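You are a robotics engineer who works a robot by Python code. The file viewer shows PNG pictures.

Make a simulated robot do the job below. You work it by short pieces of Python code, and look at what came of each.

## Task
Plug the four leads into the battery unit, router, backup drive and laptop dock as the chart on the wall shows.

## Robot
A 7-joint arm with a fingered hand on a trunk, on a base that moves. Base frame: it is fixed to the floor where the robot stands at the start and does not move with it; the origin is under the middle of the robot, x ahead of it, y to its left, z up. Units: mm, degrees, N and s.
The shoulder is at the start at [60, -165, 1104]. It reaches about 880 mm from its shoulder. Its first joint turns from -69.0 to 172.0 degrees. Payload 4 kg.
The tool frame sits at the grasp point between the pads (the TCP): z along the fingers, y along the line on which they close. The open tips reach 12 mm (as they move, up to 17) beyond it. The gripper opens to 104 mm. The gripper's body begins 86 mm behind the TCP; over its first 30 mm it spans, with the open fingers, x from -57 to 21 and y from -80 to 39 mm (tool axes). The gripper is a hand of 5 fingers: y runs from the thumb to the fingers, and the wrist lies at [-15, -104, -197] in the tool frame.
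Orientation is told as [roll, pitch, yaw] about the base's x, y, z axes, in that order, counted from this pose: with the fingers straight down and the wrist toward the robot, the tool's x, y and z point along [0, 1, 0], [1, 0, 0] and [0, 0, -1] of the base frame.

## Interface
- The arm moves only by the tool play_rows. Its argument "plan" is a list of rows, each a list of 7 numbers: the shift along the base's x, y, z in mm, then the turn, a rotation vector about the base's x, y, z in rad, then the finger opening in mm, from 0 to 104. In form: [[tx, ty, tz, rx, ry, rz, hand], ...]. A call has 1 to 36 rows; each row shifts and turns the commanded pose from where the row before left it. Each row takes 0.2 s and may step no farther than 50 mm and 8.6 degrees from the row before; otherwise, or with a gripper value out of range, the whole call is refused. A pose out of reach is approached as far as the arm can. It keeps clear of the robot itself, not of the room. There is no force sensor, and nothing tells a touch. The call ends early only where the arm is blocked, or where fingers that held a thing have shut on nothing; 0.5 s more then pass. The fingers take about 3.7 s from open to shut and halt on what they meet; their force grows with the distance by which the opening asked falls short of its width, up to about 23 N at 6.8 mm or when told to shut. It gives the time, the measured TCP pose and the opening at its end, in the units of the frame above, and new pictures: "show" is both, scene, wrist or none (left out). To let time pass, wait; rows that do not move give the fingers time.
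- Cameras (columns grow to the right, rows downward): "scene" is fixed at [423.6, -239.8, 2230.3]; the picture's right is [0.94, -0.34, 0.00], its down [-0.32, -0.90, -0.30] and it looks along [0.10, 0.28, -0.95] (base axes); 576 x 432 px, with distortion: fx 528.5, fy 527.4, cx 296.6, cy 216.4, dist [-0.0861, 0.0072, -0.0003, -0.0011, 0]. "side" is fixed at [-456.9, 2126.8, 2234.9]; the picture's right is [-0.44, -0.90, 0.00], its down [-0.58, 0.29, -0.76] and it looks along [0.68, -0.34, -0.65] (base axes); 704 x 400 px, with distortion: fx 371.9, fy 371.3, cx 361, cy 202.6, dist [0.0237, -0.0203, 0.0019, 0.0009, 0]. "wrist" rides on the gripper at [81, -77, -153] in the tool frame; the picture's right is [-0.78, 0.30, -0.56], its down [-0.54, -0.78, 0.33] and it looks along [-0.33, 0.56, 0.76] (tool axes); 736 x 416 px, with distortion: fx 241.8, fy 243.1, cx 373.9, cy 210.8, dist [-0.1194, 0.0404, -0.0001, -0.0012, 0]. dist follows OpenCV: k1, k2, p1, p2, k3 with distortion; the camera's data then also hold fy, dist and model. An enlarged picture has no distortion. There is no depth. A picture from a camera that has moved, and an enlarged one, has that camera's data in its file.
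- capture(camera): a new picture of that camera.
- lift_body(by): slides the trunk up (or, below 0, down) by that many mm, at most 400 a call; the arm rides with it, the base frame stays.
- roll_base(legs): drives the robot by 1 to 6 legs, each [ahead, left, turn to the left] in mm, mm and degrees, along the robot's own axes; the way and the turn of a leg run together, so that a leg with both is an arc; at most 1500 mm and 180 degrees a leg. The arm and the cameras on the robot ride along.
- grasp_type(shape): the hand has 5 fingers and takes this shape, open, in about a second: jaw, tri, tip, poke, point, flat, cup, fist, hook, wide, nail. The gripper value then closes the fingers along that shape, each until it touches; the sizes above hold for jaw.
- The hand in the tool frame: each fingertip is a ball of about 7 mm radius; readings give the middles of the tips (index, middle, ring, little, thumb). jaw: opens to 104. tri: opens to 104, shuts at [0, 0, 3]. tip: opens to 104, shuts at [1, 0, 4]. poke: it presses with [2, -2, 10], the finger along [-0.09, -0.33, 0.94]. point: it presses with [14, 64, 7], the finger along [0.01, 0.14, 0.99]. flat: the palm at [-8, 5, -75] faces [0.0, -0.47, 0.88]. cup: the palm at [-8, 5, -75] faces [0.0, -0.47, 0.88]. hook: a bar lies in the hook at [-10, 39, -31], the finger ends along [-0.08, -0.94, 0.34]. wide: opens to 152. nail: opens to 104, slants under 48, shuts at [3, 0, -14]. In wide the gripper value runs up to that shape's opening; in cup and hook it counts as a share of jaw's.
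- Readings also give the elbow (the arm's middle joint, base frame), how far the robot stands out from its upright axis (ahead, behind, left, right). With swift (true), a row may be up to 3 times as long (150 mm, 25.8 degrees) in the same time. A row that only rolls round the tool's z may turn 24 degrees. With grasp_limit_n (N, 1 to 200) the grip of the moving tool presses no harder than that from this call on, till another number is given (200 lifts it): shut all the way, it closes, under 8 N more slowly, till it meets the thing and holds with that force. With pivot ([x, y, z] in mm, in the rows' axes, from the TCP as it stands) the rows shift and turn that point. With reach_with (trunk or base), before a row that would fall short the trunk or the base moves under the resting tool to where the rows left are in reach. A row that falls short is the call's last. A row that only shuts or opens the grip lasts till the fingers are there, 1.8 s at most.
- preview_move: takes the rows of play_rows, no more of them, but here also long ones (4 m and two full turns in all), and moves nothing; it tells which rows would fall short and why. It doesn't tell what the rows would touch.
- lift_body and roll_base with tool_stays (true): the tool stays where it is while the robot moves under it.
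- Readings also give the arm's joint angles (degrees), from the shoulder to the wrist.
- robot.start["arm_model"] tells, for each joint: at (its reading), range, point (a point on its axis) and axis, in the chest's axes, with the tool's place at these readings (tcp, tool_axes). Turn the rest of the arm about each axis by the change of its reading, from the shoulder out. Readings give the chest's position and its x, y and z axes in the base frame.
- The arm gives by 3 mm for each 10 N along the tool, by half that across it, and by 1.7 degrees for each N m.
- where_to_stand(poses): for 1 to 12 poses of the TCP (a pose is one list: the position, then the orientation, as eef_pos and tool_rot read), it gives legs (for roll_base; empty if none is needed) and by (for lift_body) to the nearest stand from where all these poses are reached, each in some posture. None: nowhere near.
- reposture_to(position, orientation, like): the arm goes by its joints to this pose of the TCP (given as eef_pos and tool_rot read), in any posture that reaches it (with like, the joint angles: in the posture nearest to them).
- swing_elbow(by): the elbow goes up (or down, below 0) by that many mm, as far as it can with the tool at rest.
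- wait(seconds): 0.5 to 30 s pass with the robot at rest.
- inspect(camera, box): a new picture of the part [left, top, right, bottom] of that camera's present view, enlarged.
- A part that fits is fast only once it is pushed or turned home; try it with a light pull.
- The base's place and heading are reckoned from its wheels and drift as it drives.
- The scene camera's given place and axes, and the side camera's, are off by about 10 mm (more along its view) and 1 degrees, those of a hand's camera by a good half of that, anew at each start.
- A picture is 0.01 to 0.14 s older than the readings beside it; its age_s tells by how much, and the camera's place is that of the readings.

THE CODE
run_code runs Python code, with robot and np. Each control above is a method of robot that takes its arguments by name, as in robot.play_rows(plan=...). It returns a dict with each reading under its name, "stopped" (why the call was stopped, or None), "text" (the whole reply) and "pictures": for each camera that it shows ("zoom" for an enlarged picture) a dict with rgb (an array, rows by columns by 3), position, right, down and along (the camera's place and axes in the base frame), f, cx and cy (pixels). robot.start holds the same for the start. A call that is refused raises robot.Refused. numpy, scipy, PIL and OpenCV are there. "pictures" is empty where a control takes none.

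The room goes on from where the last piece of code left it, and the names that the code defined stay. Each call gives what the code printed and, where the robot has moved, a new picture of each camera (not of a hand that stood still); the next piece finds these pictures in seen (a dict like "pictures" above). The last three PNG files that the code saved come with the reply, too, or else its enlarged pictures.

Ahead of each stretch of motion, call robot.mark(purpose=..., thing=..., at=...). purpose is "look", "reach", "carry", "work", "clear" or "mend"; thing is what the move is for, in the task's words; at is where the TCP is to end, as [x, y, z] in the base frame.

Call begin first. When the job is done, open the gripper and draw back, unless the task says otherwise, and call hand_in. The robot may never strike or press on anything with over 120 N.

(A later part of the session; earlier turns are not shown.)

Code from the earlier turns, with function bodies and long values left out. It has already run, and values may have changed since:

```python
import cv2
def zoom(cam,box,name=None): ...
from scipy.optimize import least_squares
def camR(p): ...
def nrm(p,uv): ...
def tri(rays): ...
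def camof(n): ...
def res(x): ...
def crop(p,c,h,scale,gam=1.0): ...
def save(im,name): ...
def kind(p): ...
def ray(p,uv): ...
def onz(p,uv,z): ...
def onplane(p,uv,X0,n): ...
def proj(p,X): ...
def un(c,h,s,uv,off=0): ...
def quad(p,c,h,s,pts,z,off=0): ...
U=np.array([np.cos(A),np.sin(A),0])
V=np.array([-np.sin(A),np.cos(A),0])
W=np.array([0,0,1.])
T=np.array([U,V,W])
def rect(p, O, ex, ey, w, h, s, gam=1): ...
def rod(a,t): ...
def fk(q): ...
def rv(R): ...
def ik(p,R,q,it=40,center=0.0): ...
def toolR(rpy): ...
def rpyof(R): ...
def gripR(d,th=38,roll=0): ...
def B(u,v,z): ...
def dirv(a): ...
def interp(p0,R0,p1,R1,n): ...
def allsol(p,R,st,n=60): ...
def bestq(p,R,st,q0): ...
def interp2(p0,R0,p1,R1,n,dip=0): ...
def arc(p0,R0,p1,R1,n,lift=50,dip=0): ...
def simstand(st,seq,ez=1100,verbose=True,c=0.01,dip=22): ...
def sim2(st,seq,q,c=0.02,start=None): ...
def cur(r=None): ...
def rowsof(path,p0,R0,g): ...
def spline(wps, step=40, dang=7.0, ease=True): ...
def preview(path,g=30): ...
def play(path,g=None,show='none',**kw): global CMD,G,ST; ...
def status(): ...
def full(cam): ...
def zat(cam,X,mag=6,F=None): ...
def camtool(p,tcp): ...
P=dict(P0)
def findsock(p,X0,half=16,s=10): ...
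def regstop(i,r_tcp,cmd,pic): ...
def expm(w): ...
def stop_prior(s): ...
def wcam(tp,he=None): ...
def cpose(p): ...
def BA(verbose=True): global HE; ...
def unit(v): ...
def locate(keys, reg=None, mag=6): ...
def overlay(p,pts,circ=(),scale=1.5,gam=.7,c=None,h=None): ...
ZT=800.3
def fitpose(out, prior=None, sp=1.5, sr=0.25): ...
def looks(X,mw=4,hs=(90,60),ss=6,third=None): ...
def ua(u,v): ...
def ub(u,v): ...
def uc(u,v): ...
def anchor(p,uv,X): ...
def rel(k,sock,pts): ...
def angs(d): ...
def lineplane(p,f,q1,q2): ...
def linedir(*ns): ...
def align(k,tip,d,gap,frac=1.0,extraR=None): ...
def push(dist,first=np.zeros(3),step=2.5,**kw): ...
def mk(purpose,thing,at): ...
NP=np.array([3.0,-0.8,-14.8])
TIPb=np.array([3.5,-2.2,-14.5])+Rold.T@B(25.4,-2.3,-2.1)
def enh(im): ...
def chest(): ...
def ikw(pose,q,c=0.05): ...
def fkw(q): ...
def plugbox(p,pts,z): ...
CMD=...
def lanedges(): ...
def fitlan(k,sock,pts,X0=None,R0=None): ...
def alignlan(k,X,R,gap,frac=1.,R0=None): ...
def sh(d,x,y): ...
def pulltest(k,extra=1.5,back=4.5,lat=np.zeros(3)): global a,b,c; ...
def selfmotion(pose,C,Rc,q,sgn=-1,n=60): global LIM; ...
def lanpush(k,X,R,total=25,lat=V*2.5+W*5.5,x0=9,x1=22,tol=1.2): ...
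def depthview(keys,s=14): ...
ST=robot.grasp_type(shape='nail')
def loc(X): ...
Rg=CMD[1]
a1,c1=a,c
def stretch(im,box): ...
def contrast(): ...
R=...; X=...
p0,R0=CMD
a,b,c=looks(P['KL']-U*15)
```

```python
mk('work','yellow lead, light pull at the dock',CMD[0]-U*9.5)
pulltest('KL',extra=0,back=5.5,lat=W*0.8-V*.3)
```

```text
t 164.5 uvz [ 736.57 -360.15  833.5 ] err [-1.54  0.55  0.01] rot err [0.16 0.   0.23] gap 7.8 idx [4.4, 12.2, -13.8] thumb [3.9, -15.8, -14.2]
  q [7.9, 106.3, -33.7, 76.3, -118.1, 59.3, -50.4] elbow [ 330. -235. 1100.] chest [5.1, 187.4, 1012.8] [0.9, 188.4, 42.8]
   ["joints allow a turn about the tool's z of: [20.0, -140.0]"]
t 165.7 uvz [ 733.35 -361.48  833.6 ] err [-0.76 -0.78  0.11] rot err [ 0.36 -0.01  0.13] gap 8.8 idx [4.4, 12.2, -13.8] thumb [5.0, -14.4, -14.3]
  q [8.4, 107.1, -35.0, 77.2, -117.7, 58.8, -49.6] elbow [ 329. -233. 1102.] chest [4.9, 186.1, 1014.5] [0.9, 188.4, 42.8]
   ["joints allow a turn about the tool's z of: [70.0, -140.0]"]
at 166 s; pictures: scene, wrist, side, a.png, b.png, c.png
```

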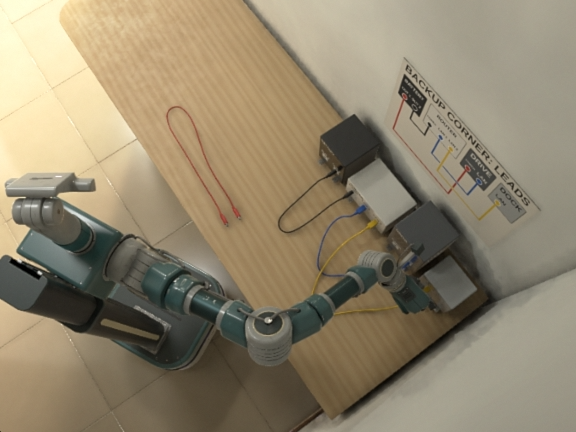

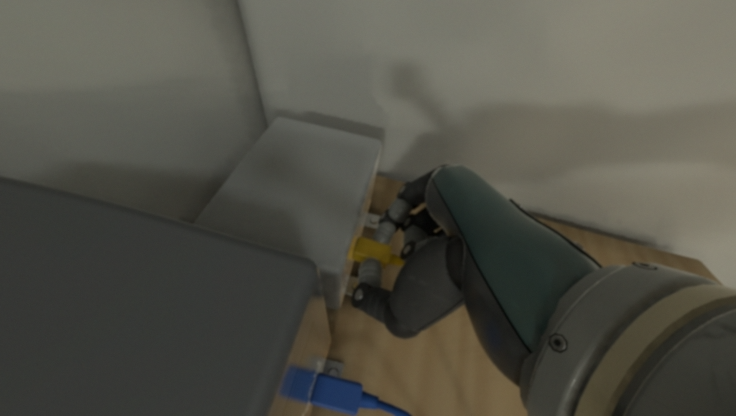

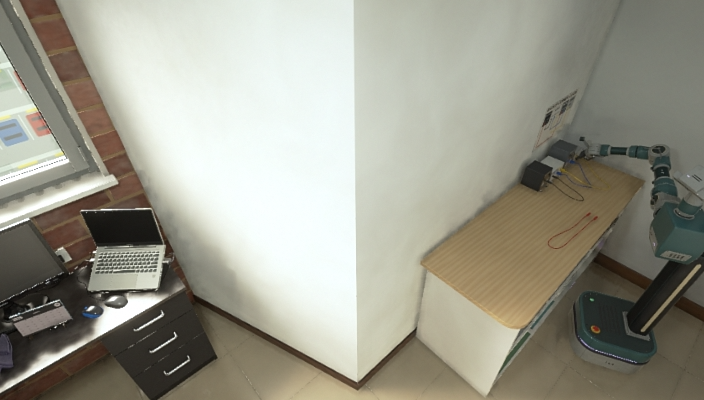

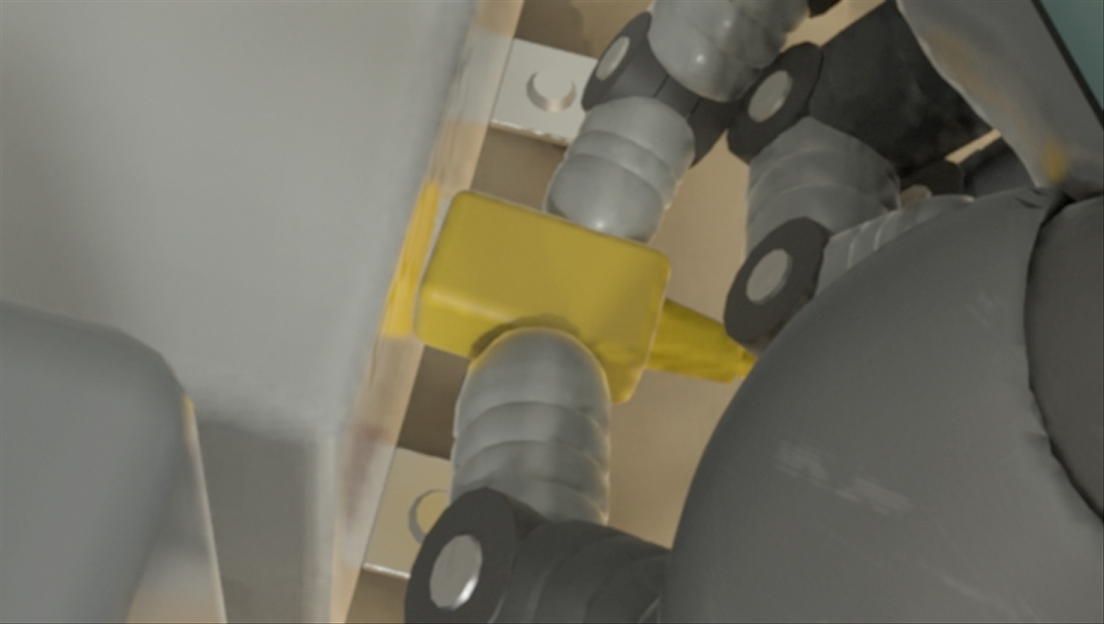

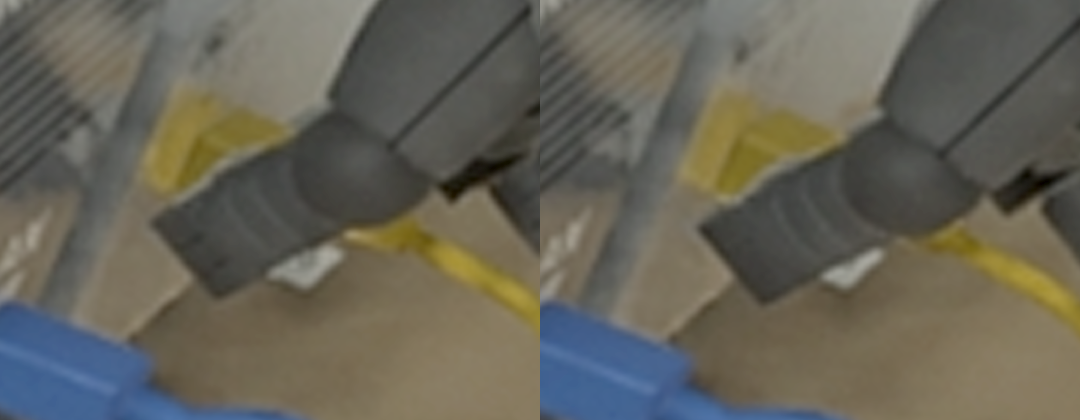

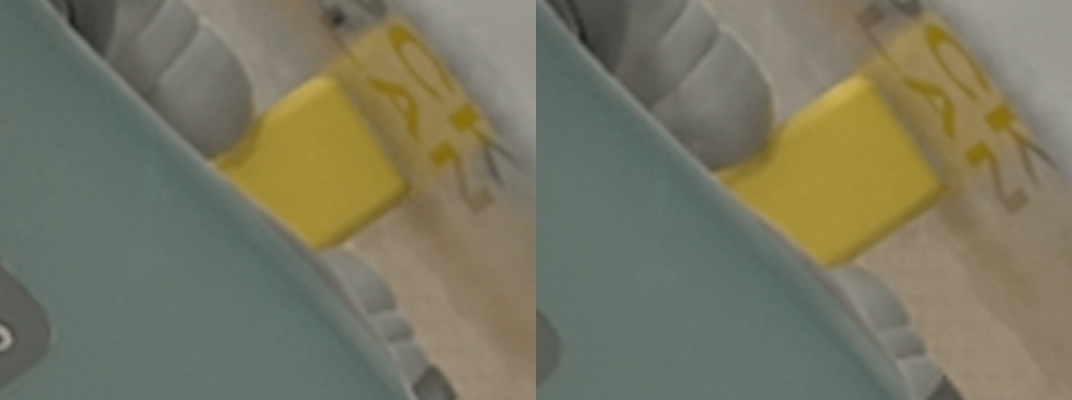

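```python
zr=zat('scene',B(435,130,806),6);save(crop(zr,(288,217),(120,90),4,.7),'c.png')
zr2=zat('side',B(435,130,806),6);save(crop(zr2,(352,198),(90,60),6,.7),'b.png')
zo=zat('scene',B(560,130,805),1.4);save(cv2.resize(zo['rgb'],None,fx=2,fy=2,interpolation=cv2.INTER_CUBIC),'a.png')
```

```text
at 166 s; pictures: c.png, b.png, a.png
```

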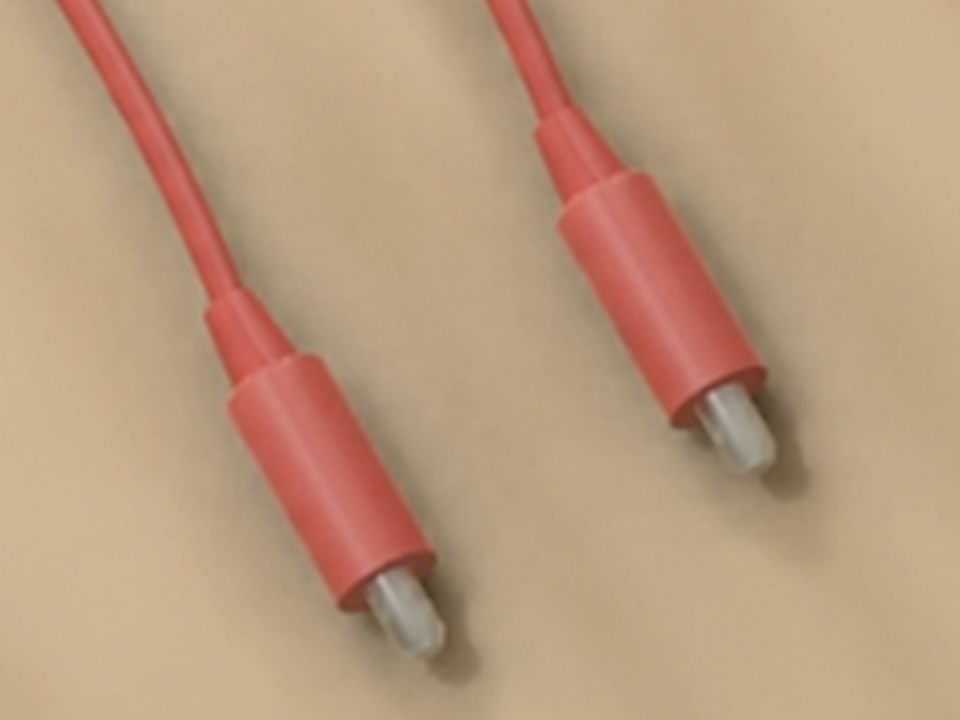

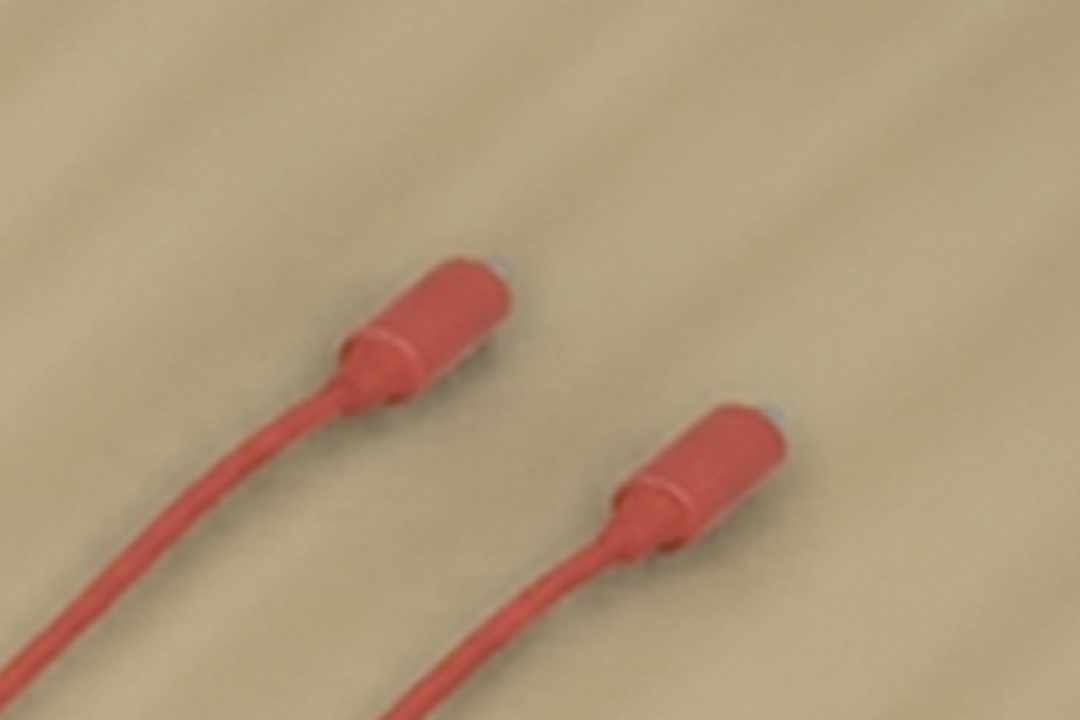

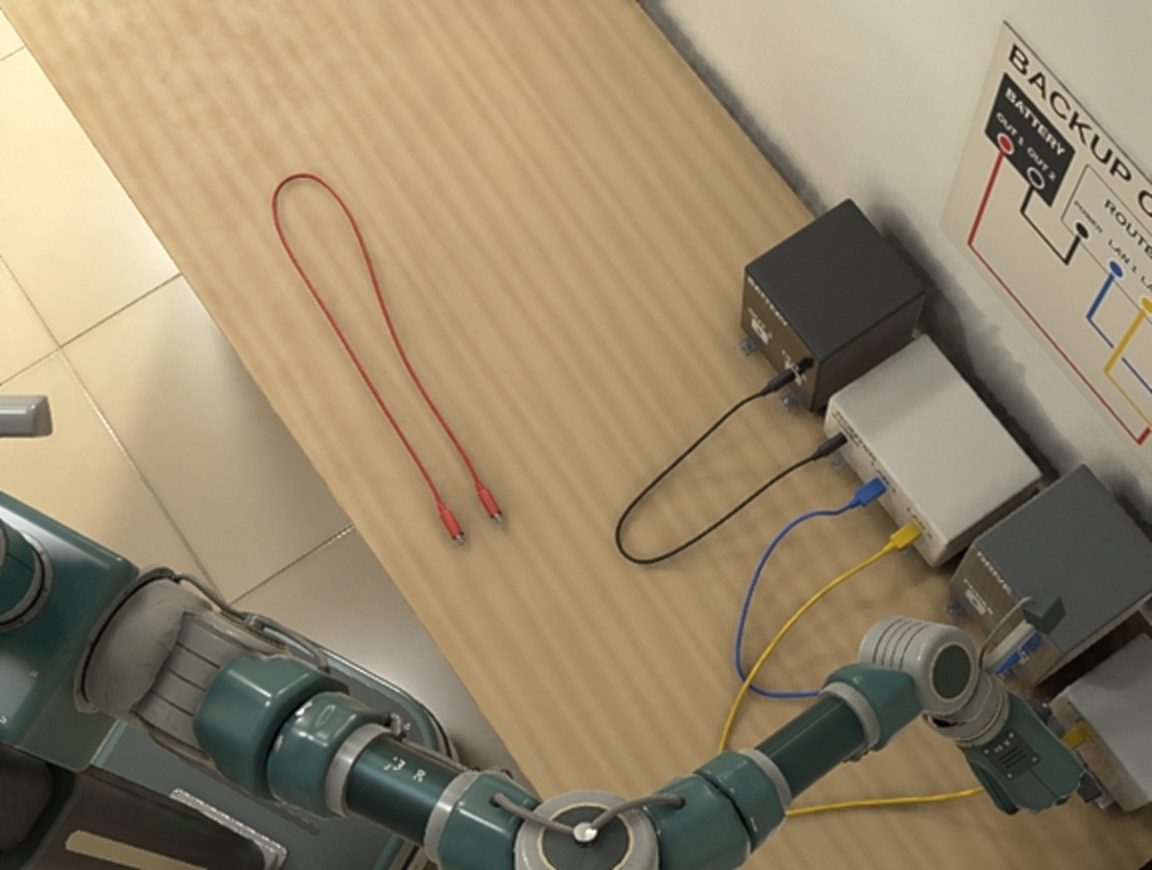

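```python
red={}
for nm,f_,r_,t_ in [('A',(719,397),(603,198),(760,463)),('B',(387,580),(274,382),(428,647))]:
    F1=onz(zr,uc(*f_),ZT+5.5);R1=onz(zr,uc(*r_),ZT+5.5);T1=onz(zr,uc(*t_),ZT+5.5)
    dd=unit(T1-R1);red[nm]=(F1,dd);print(nm,T@F1,np.degrees(np.arctan2(dd@V,dd@U)),np.linalg.norm(F1-R1),np.linalg.norm(T1-F1))
save(crop(a1,(368,208),(368,208),1.5,.7),'a.png');save(crop(c1,(288,217),(120,90),4,.7),'c.png')
print(robot.start['arm_model'])
FA,dA=red['A'];RgA=gripR(dA,28,-1.5);gpA=FA-18*dA;gpA[2]=ZT+7.8;tA=gpA-RgA@NP
RtB=gripR(dirv(-0.5),26.5,0);pO=P['OUT1']-U*11-RtB@TIPb;pD=P['DP']-U*11-RtB@TIPb
for nm,ps in [('A',(tA,RgA)),('O',(pO+U*28,RtB)),('D',(pD+U*28,RtB))]:
    print(nm,robot.where_to_stand(poses=[list(map(float,ps[0]))+list(map(float,rpyof(ps[1])))])['text'].split('\n')[0])
p0,R0=CMD
wp=[CMD,(p0+W*14-U*5,R0),(p0+W*45-U*35,R0),(B(580,-130,900),gripR(dirv(-50),28,-1.5)),(tA+W*55,RgA),(tA,RgA)]
path=spline(wp,45,7.5);print(len(path));preview(path,22)
```

```text
A [453.36 114.22 805.8 ] -94.83211790024384 25.859621930754955 8.665560734006515
B [413.52 117.97 805.8 ] -94.89199551843407 25.499159152730808 8.729678496011278
{'at': [125.93, -10.09, -72.22, 113.87, 96.41, -106.79, 124.73], 'range': [[-66.0, 170.0], [-23.0, 147.0], [-147.0, 147.0], [2.0, 144.0], [-164.0, 164.0], [-115.0, 115.0], [-172.0, 172.0]], 'point': [[58.1, -94.9, 0.0], [58.1, -164.9, 0.0], [139.3, -147.0, 59.1], [322.5, -86.5, 199.9], [272.1, 4.8, 201.6], [139.4, 175.9, 180.2], [172.6, 176.0, 136.4]], 'axis': [[0.0, -1.0, 0.0001], [0.5882, -0.0001, -0.8087], [0.7962, 0.1753, 0.5791], [-0.5168, -0.3006, 0.8016], [-0.6098, 0.7864, -0.0983], [0.6547, 0.5698, 0.4966], [0.6037, 0.0012, -0.7972]], 'slides': [False, False, False, False, False, False, False], 'tcp': [244.3, 191.2, -16.8], 'tool_axes':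 [[-0.0008, 1.0, 0.001], [1.0, 0.0008, 0.0023], [0.0023, 0.001, -1.0]]}
A legs: []
O legs: []
D legs: []
17
every row is in reach
at 166 s; pictures: scene, wrist, side, a.png, c.png
```

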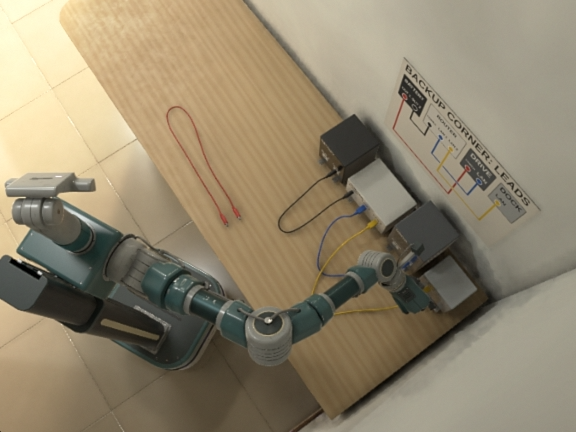

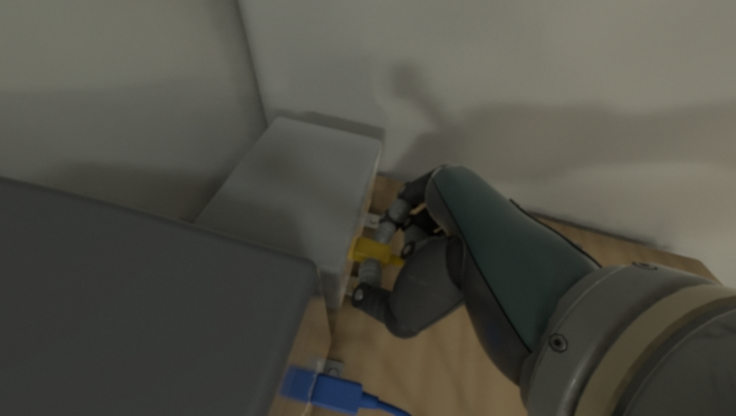

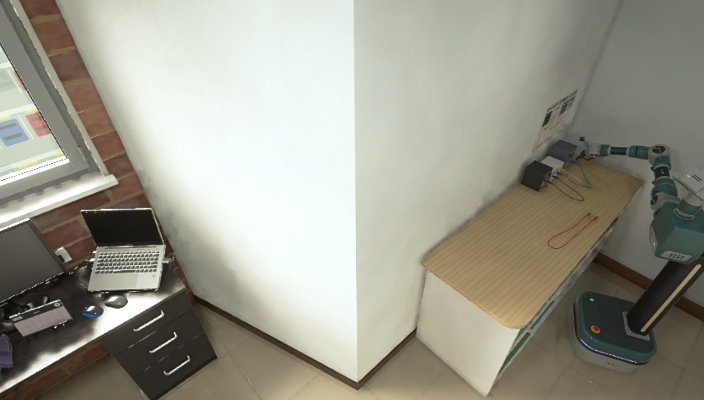

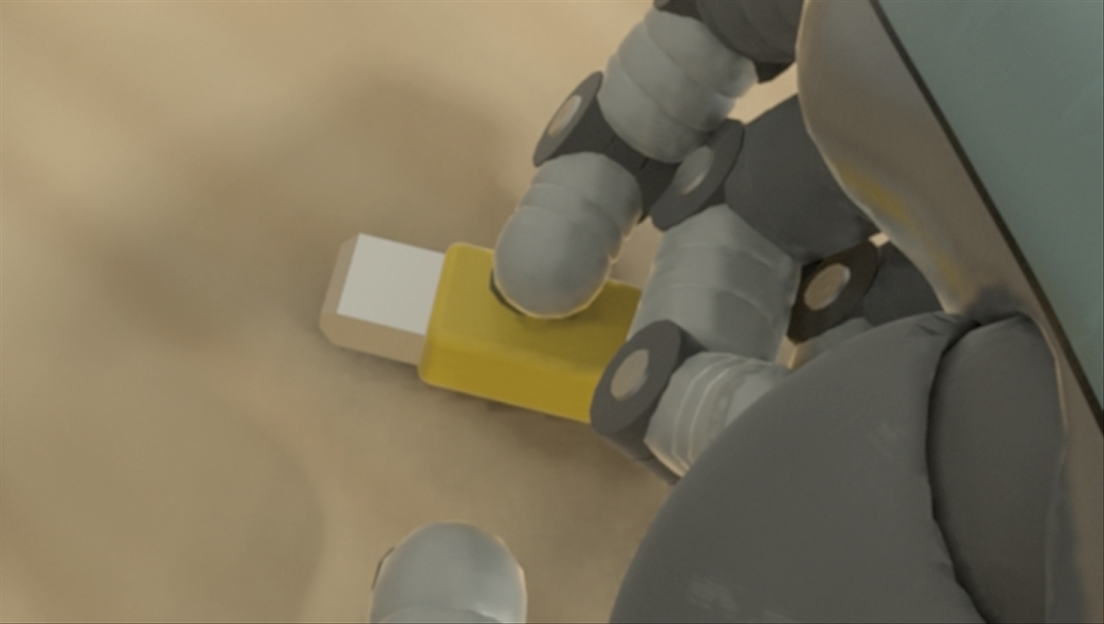

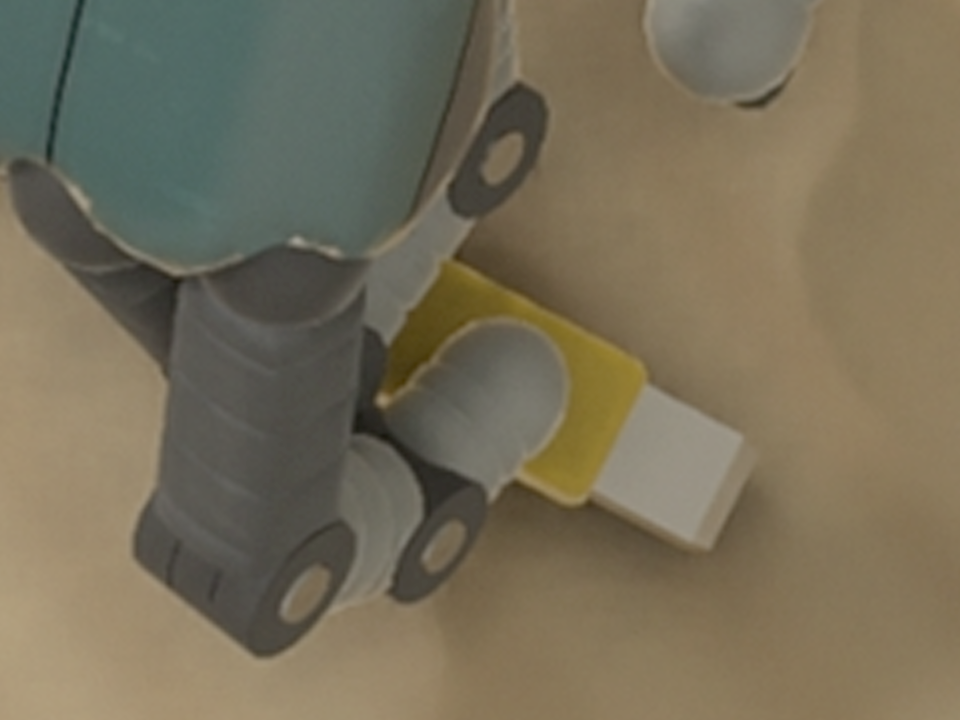

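```python
Xr=onz(c1,uc(694,538),810.4);anchor(a1,ua(360,235),Xr)
def tri2(obs):
    Am=np.zeros((3,3));bb=np.zeros(3)
    for p_,uv in obs:
        oo,dd=ray(p_,uv);M=np.eye(3)-np.outer(dd,dd);Am+=M;bb+=M@oo
    return np.linalg.solve(Am,bb)
hub=tri2([(a1,ua(563,115)),(c1,uc(444,546))]);tipc=tri2([(a1,ua(552,262)),(c1,uc(501,388))])
print(loc(hub),loc(tipc),Rg.T@(hub-tipc))
wp2=[(tA,RgA),(tA+W*25,RgA),(B(560,150,865),gripR(dirv(-45),27,-1)),(pO-U*45+W*6,RtB),(pO,RtB),(pO+U*28,RtB)]
path2=spline(wp2,45,7.5)
preview(path+path2,22)
q=np.array(ST['joint angles'])
for ps in (path+path2):
    q,e=ikw(ps,q,0.01);print(np.round(q),np.round(e,2),(T@ps[0]).round())
```

```text
[-4.8 -1.5 35.1] [-12.2   7.8  34.6] [6.67 9.28 3.26]
every row is in reach
[  10.  110.  -37.   79. -116.   59.  -50.] 0.0 [ 726. -361.  853.]
[  15.  118.  -45.   87. -112.   57.  -48.] 0.0 [ 693. -360.  880.]
[  16.  123.  -45.   96. -111.   64.  -38.] 0.0 [ 662. -332.  889.]
[  13.  123.  -39.  102. -109.   74.  -29.] 0.0 [ 643. -295.  894.]
[   9.  123.  -32.  105. -106.   84.  -20.] 0.0 [ 629. -258.  896.]
[   3.  122.  -22.  107. -101.   93.  -11.] 0.0 [ 616. -221.  898.]
[ -4. 122. -13. 108. -94. 101.  -1.] 0.0 [ 602. -184.  899.]
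[-12. 124.  -4. 109. -86. 105.  10.] 0.0 [ 587. -145.  900.]
[-19. 126.   3. 109. -77. 107.  21.] 0.0 [ 568. -106.  900.]
[-24. 130.   9. 110. -67. 107.  31.] 0.0 [549. -67. 898.]
[-29. 134.  13. 109. -57. 106.  40.] 0.0 [530. -28. 895.]
[-33. 138.  17. 109. -49. 103.  49.] 0.0 [510.  11. 890.]
[-36. 141.  20. 109. -41. 100.  57.] 0.0 [491.  50. 884.]
[-40. 144.  23. 108. -34.  96.  65.] 0.0 [473.  88. 875.]
[-44. 147.  26. 108. -29.  91.  71.] 0.0 [455. 124. 858.]
[-50. 147.  27. 107. -32.  86.  72.] 0.0 [453. 128. 815.]
[-54. 147.  27. 107. -33.  84.  73.] 0.0 [453. 128. 794.]
[-51. 146.  28. 107. -33.  87.  73.] 0.0 [453. 128. 815.]
[-49. 147.  31. 106. -34.  92.  71.] 0.0 [465. 132. 841.]
[-51. 147.  35. 104. -38.  97.  68.] 0.0 [480. 136. 850.]
[-53. 147.  39. 103. -42. 101.  64.] 0.0 [495. 140. 855.]
[-55. 147.  43. 101. -47. 105.  60.] 0.0 [510. 143. 859.]
[-57. 147.  46. 101. -52. 108.  56.] 0.0 [525. 146. 862.]
[-58. 147.  48. 101. -57. 110.  50.] 0.0 [541. 149. 864.]
[-58. 147.  49. 101. -62. 111.  44.] 0.0 [557. 150. 865.]
[-57. 147.  48. 102. -67. 110.  38.] 0.0 [571. 148. 864.]
[-56. 146.  47. 104. -72. 109.  32.] 0.0 [583. 143. 863.]
[-54. 145.  45. 107. -77. 106.  26.] 0.0 [594. 137. 860.]
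[-53. 143.  43. 110. -83. 104.  20.] 0.0 [606. 129. 856.]
[-51. 141.  41. 112. -89. 101.  13.] 0.0 [619. 120. 852.]
[-50. 138.  38. 113. -96.  97.   6.] 0.0 [641. 110. 846.]
[ -52.  138.   36.  107. -100.   92.   -1.] 0.0 [681. 105. 837.]
[ -55.  140.   36.   97. -100.   89.   -7.] 0.0 [723. 105. 833.]
[ -56.  141.   36.   92. -100.   87.  -10.] 0.0 [745. 105. 833.]
at 166 s; pictures: scene, wrist, side
```

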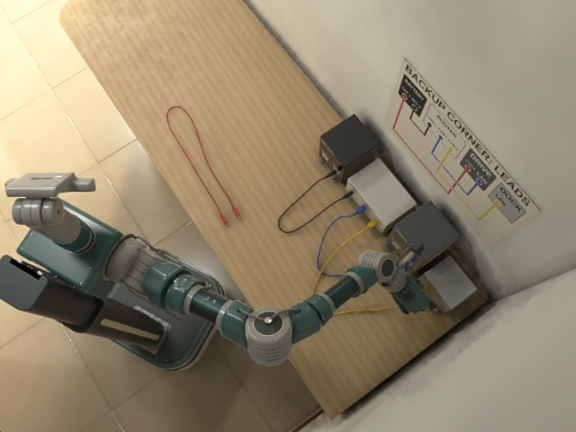

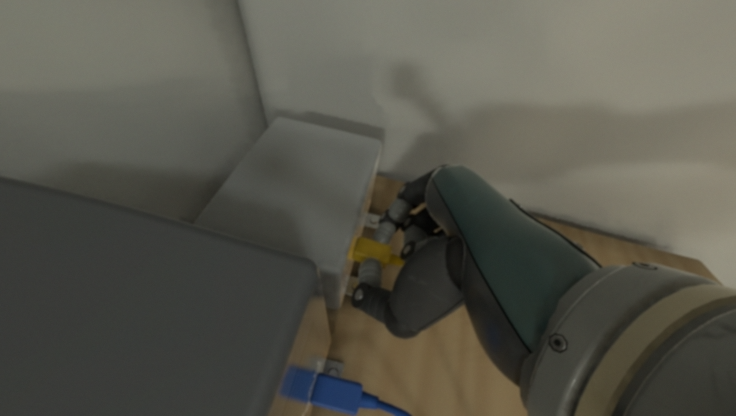

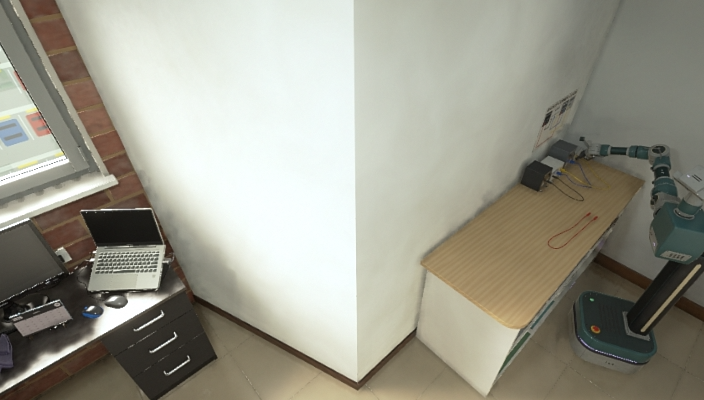

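```python
for dz in (60,90,120):
    q=np.array(ST['joint angles']);Q=[]
    for ps in (path+path2):
        q,e=ikw((ps[0]-W*dz,ps[1]),q,0.01);Q.append(q)
    Q=np.array(Q);print(dz,Q.min(0).round(),Q.max(0).round(),Q[16].round(),Q[-1].round())
    q2=q
    for ps in spline([(pO,RtB),(B(520,60,830),gripR(dirv(-60),28,0)),(pD+U*28,RtB)],45,7.5):
        q2,e=ikw((ps[0]-W*dz,ps[1]),q2,0.01)
    print('  DP',q2.round(),e)
```

```text
60 [ -66.  105.  -47.   78. -122.   53.  -44.] [ 11. 147.  49. 112. -37. 109.  75.] [-64. 145.  31. 104. -40.  81.  75.] [ -63.  142.   34.   91. -102.   83.   -5.]
  DP [ -25.  110.   -7.   90. -120.   64.  -31.] 2.9063197929459624e-06
90 [ -66.  101.  -47.   77. -125.   51.  -42.] [  8. 147.  45. 111. -38. 111.  77.] [-66. 147.  28. 103. -39.  76.  72.] [ -66.  145.   32.   90. -102.   79.   -3.]
  DP [ -34.  112.   -5.   89. -120.   59.  -26.] 4.552169852286917e-06
120 [ -66.   97.  -47.   75. -129.   50.  -40.] [  5. 147.  42. 109. -39. 110.  77.] [-66. 147.  25. 105. -39.  71.  70.] [ -66.  147.   26.   90. -101.   73.    0.]
  DP [ -43.  116.   -6.   87. -119.   53.  -19.] 6.686475282470306e-06
at 166 s; pictures: none, as the robot has not moved
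```

```python
rng=np.array(robot.start['arm_model']['range'])
def bestq(ps,q0,dz=0):
    def f(q):
        o=fkw(q);p,R=o[0],o[1]
        m=np.minimum(q-rng[:,0],rng[:,1]-q)
        return np.r_[(p+W*dz-ps[0])*3,np.degrees(rv(R@ps[1].T))*10,np.exp(-m/8)*3]
    s=least_squares(f,q0);q=s.x
    return q,np.minimum(q-rng[:,0],rng[:,1]-q).min(),np.abs(s.fun[:6]).max()
q0=np.array([-54,140,27,107,-33,84,73.])
for dz in (0,-50,50):
    for nm,ps in [('hov',(tA+W*55,RgA)),('A',(tA,RgA)),('mid',wp2[2]),('mid2',(B(560,110,865),gripR(dirv(-45),27,-1))),('mid3',(B(520,125,860),gripR(dirv(-45),27,-1))),('O',(pO,RtB)),('O+',(pO+U*28,RtB))]:
        q,m,e=bestq(ps,q0,dz);print(dz,nm,q.round(),round(m,1),round(e,2))
```

```text
0 hov [-54. 137.  42. 107. -37.  97.  83.] 10.3 0.01
0 A [-59. 140.  37. 107. -39.  89.  79.] 7.1 0.02
0 mid [-59. 147.  50. 101. -64. 112.  43.] 0.4 0.09
0 mid2 [-53. 143.  43. 105. -65. 109.  40.] 4.4 0.04
0 mid3 [-55. 143.  47. 112. -62. 109.  49.] 4.0 0.04
0 O [ -56.  138.   39.   99. -102.   92.   -6.] 9.3 0.01
0 O+ [ -58.  139.   39.   92. -102.   90.  -10.] 7.6 0.01
-50 hov [-49. 136.  44. 107. -33. 103.  85.] 11.1 0.01
-50 A [-55. 137.  42. 107. -37.  96.  83.] 10.0 0.01
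-50 mid [-51. 148.  48. 100. -59. 115.  40.] -1.0 0.14
-50 mid2 [-45. 145.  41. 104. -60. 112.  36.] 2.5 0.06
-50 mid3 [-47. 144.  46. 111. -57. 111.  45.] 2.5 0.06
-50 O [ -52.  136.   43.   98. -101.   98.  -11.] 11.1 0.01
-50 O+ [ -55.  137.   44.   92. -102.   96.  -15.] 9.6 0.01
50 hov [-59. 140.  37. 107. -39.  90.  80.] 7.4 0.02
50 A [-64. 144.  33. 105. -40.  82.  76.] 2.3 0.06
50 mid [-64. 147.  49. 101. -67. 107.  45.] -0.3 0.1
50 mid2 [-60. 143.  43. 105. -69. 105.  43.] 4.2 0.04
50 mid3 [-61. 144.  46. 111. -66. 104.  51.] 3.1 0.05
50 O [ -60.  141.   34.   98. -102.   85.   -2.] 5.8 0.02
50 O+ [ -62.  142.   34.   91. -102.   83.   -6.] 4.1 0.03
at 166 s; pictures: none, as the robot has not moved
```

```python
p0,R0=CMD
mk('clear','yellow lead at the dock',p0+W*45-U*35)
play([CMD],24)
RgA=gripR(dA,28,-2.5);LA=np.cross(W,dA);gpA=FA-18*dA+LA*0.7;gpA[2]=ZT+7.8;tA=gpA-RgA@NP
play([(p0+W*6-U*1,R0),(p0+W*18-U*6,R0)],24)
wp=[CMD,(p0+W*48-U*38,R0),(B(580,-130,895),gripR(dirv(-50),28,-1.5)),(tA+W*50-V*12,RgA),(tA+W*18,RgA)]
path=spline(wp,45,7.5)
mk('reach','red lead, first plug',tA)
play(path,np.r_[np.full(len(path)-4,24),np.full(4,18)])
a,b,c=looks(FA-15*dA-LA*12+W*8,mw=3)
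save(depthview(['KL','DL','L2','L1']),'b.png')
```

```text
t 167.2 uvz [ 730.68 -361.    834.6 ] err [-3.43 -0.29  1.11] rot err [0.17 0.1  0.03] gap 23.6 idx [2.7, 18.8, -13.1] thumb [2.5, -20.3, -15.3]
  q [8.6, 107.3, -35.5, 77.4, -117.6, 58.7, -49.4] elbow [ 328. -231. 1106.] chest [4.0, 186.6, 1013.1] [0.8, 188.4, 42.8]
   ["joints allow a turn about the tool's z of: [70.0, -140.0]"]
t 168.1 uvz [ 726.11 -362.65  851.3 ] err [-2.   -1.95 -0.19] rot err [0.17 0.1  0.13] gap 23.3 idx [2.7, 18.8, -13.1] thumb [2.5, -20.3, -15.3]
  q [10.2, 110.1, -37.3, 78.8, -115.2, 58.5, -50.2] elbow [ 318. -231. 1122.] chest [4.1, 186.6, 1013.1] [0.9, 188.4, 42.8]
   ["joints allow a turn about the tool's z of: [70.0, -150.0]"]
t 171.7 uvz [449.53 125.52 813.2 ] err [-4.25 -2.41  1.53] rot err [-0.4   0.03  0.05] gap 17.6 idx [3.4, 17.4, -13.2] thumb [2.2, -17.0, -15.4]
  q [-53.8, 140.8, 33.3, 108.0, -36.0, 90.0, 77.1] elbow [ 478.  -25. 1161.] chest [4.8, 187.7, 1014.3] [0.9, 188.4, 42.8]
   ["joints allow a turn about the tool's z of: [100.0, -50.0]"]
at 172 s; pictures: scene, wrist, side, a.png, c.png, b.png
```

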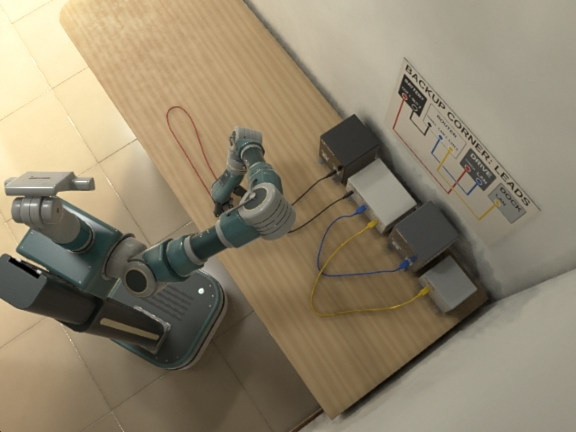

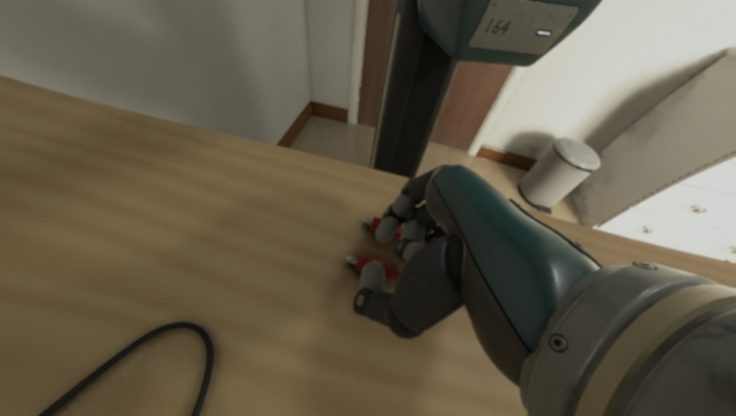

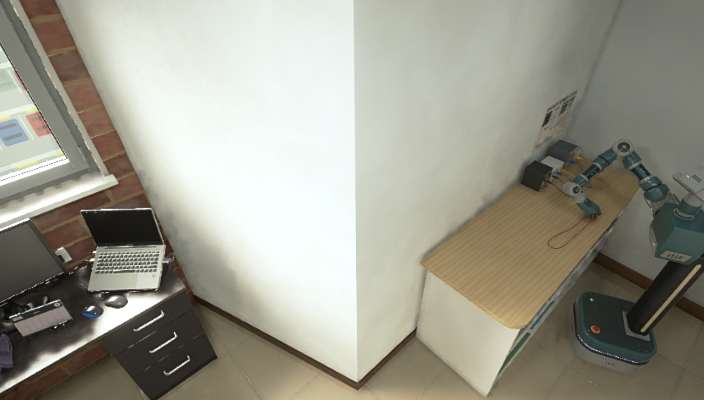

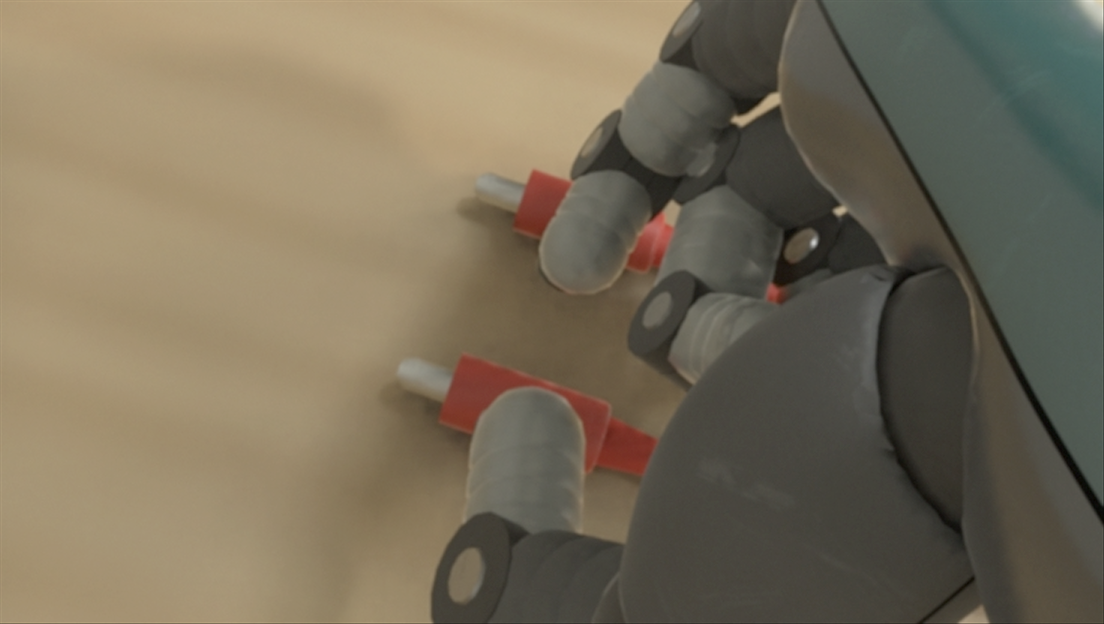

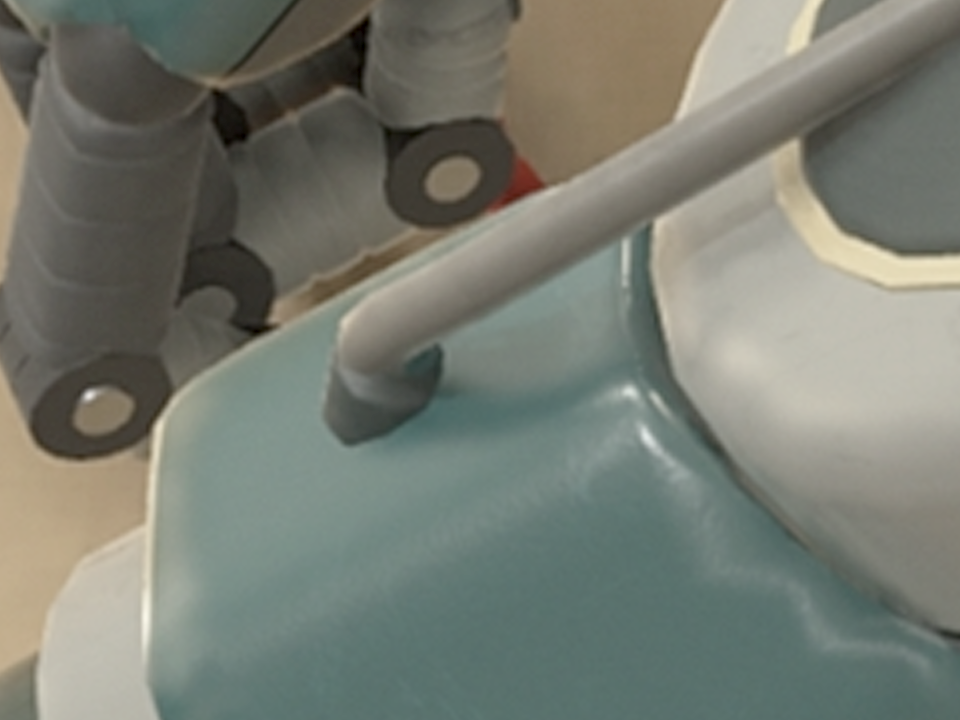

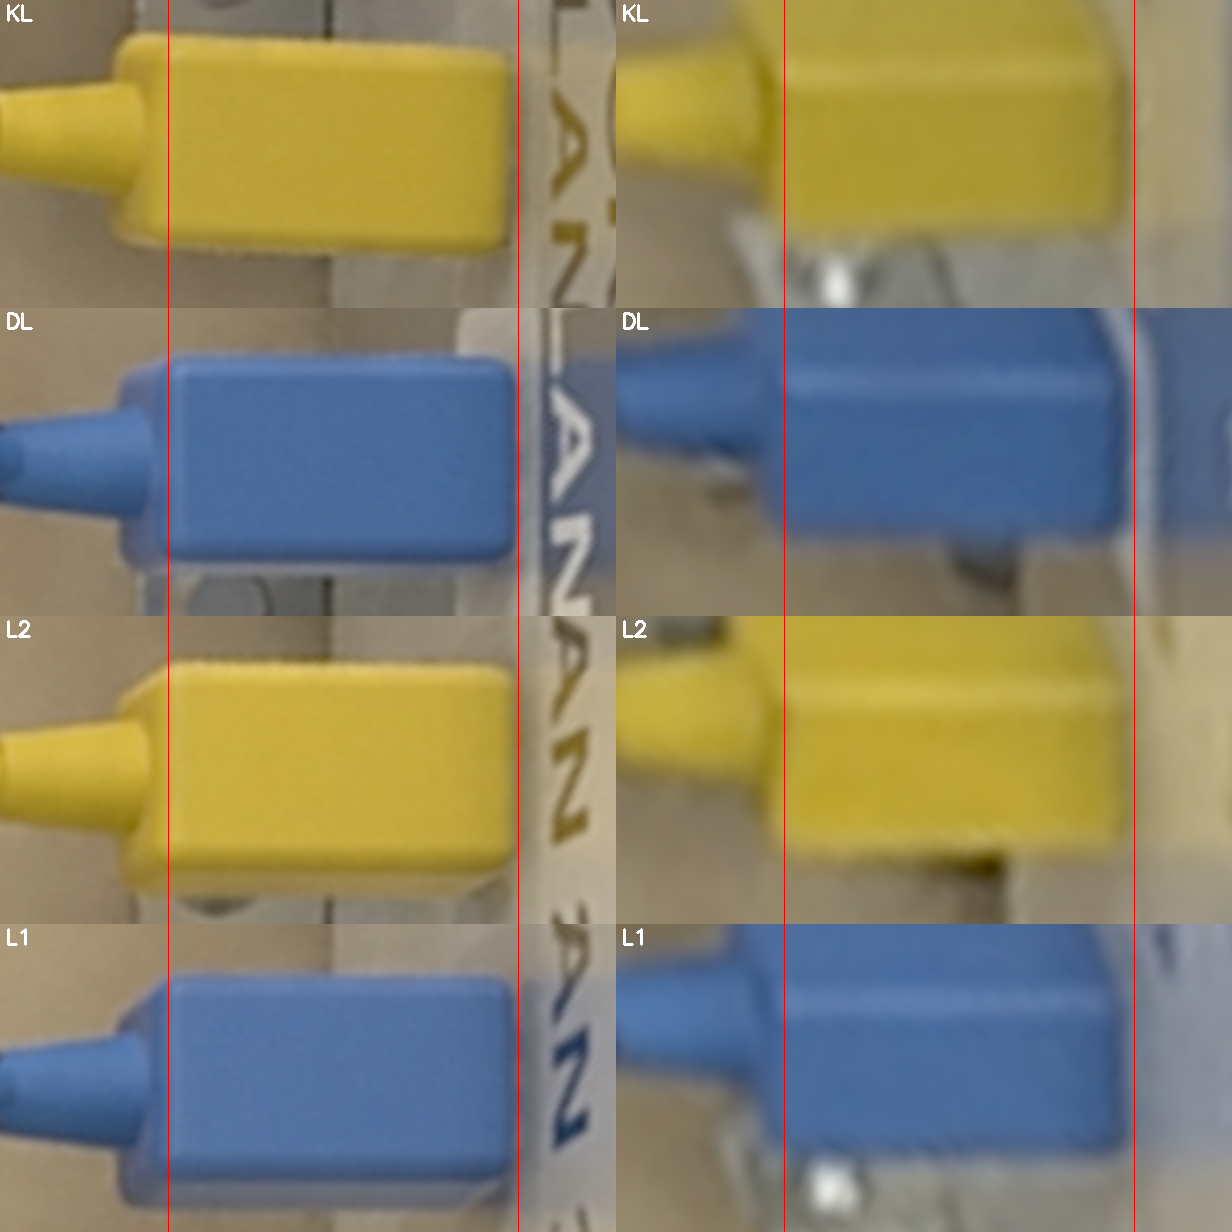

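```python
Fw=onz(a,ua(451,387),ZT+5.5);Rw=onz(a,ua(601,439),ZT+5.5);Tw=onz(a,ua(399,370),ZT+5.5)
print(T@(Fw-FA),np.linalg.norm(Fw-Rw),np.degrees(np.arctan2((Tw-Rw)@V,(Tw-Rw)@U)))
print(T@(onz(a,ua(523,199),ZT+5.5)-red['B'][0]))
save(crop(b,(352,198),(90,60),6,.7),'b.png')
```

```text
[3.91 3.38 0.  ] 25.825736749460475 -94.54996710692683
[4.39 3.21 0.  ]
at 172 s; pictures: b.png
```

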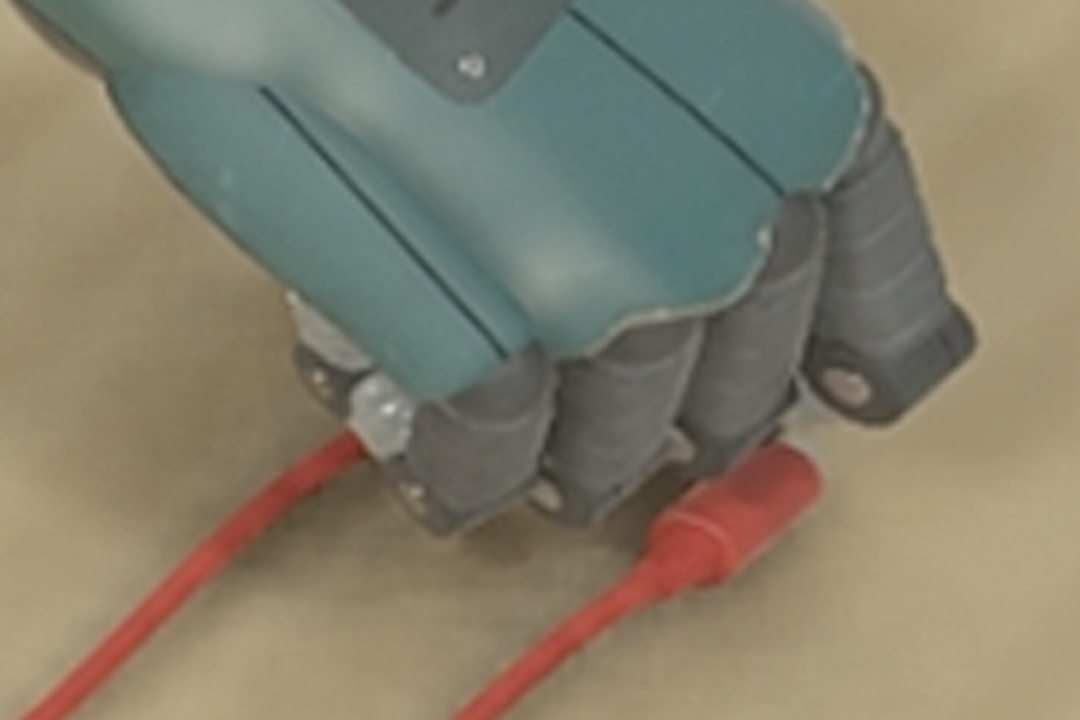

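```python
cor=U*2.5+V*1.8
play([(tA+cor+W*14,RgA),(tA+cor+W*9,RgA),(tA+cor+W*6.5,RgA)],18)
a,b,c=looks(FA-15*dA-LA*12+W*8,mw=3)
```

```text
t 173.4 uvz [454.61 128.17 801.4 ] err [-1.68 -1.56  1.23] rot err [-0.    0.   -0.07] gap 17.6 idx [3.4, 17.4, -13.2] thumb [2.2, -17.0, -15.4]
  q [-55.8, 141.5, 33.2, 106.6, -36.5, 88.9, 76.2] elbow [ 481.  -19. 1156.] chest [4.4, 187.8, 1014.3] [0.9, 188.4, 42.8]
   ["joints allow a turn about the tool's z of: [100.0, -40.0]"]
at 173 s; pictures: scene, wrist, side, a.png, b.png, c.png
```

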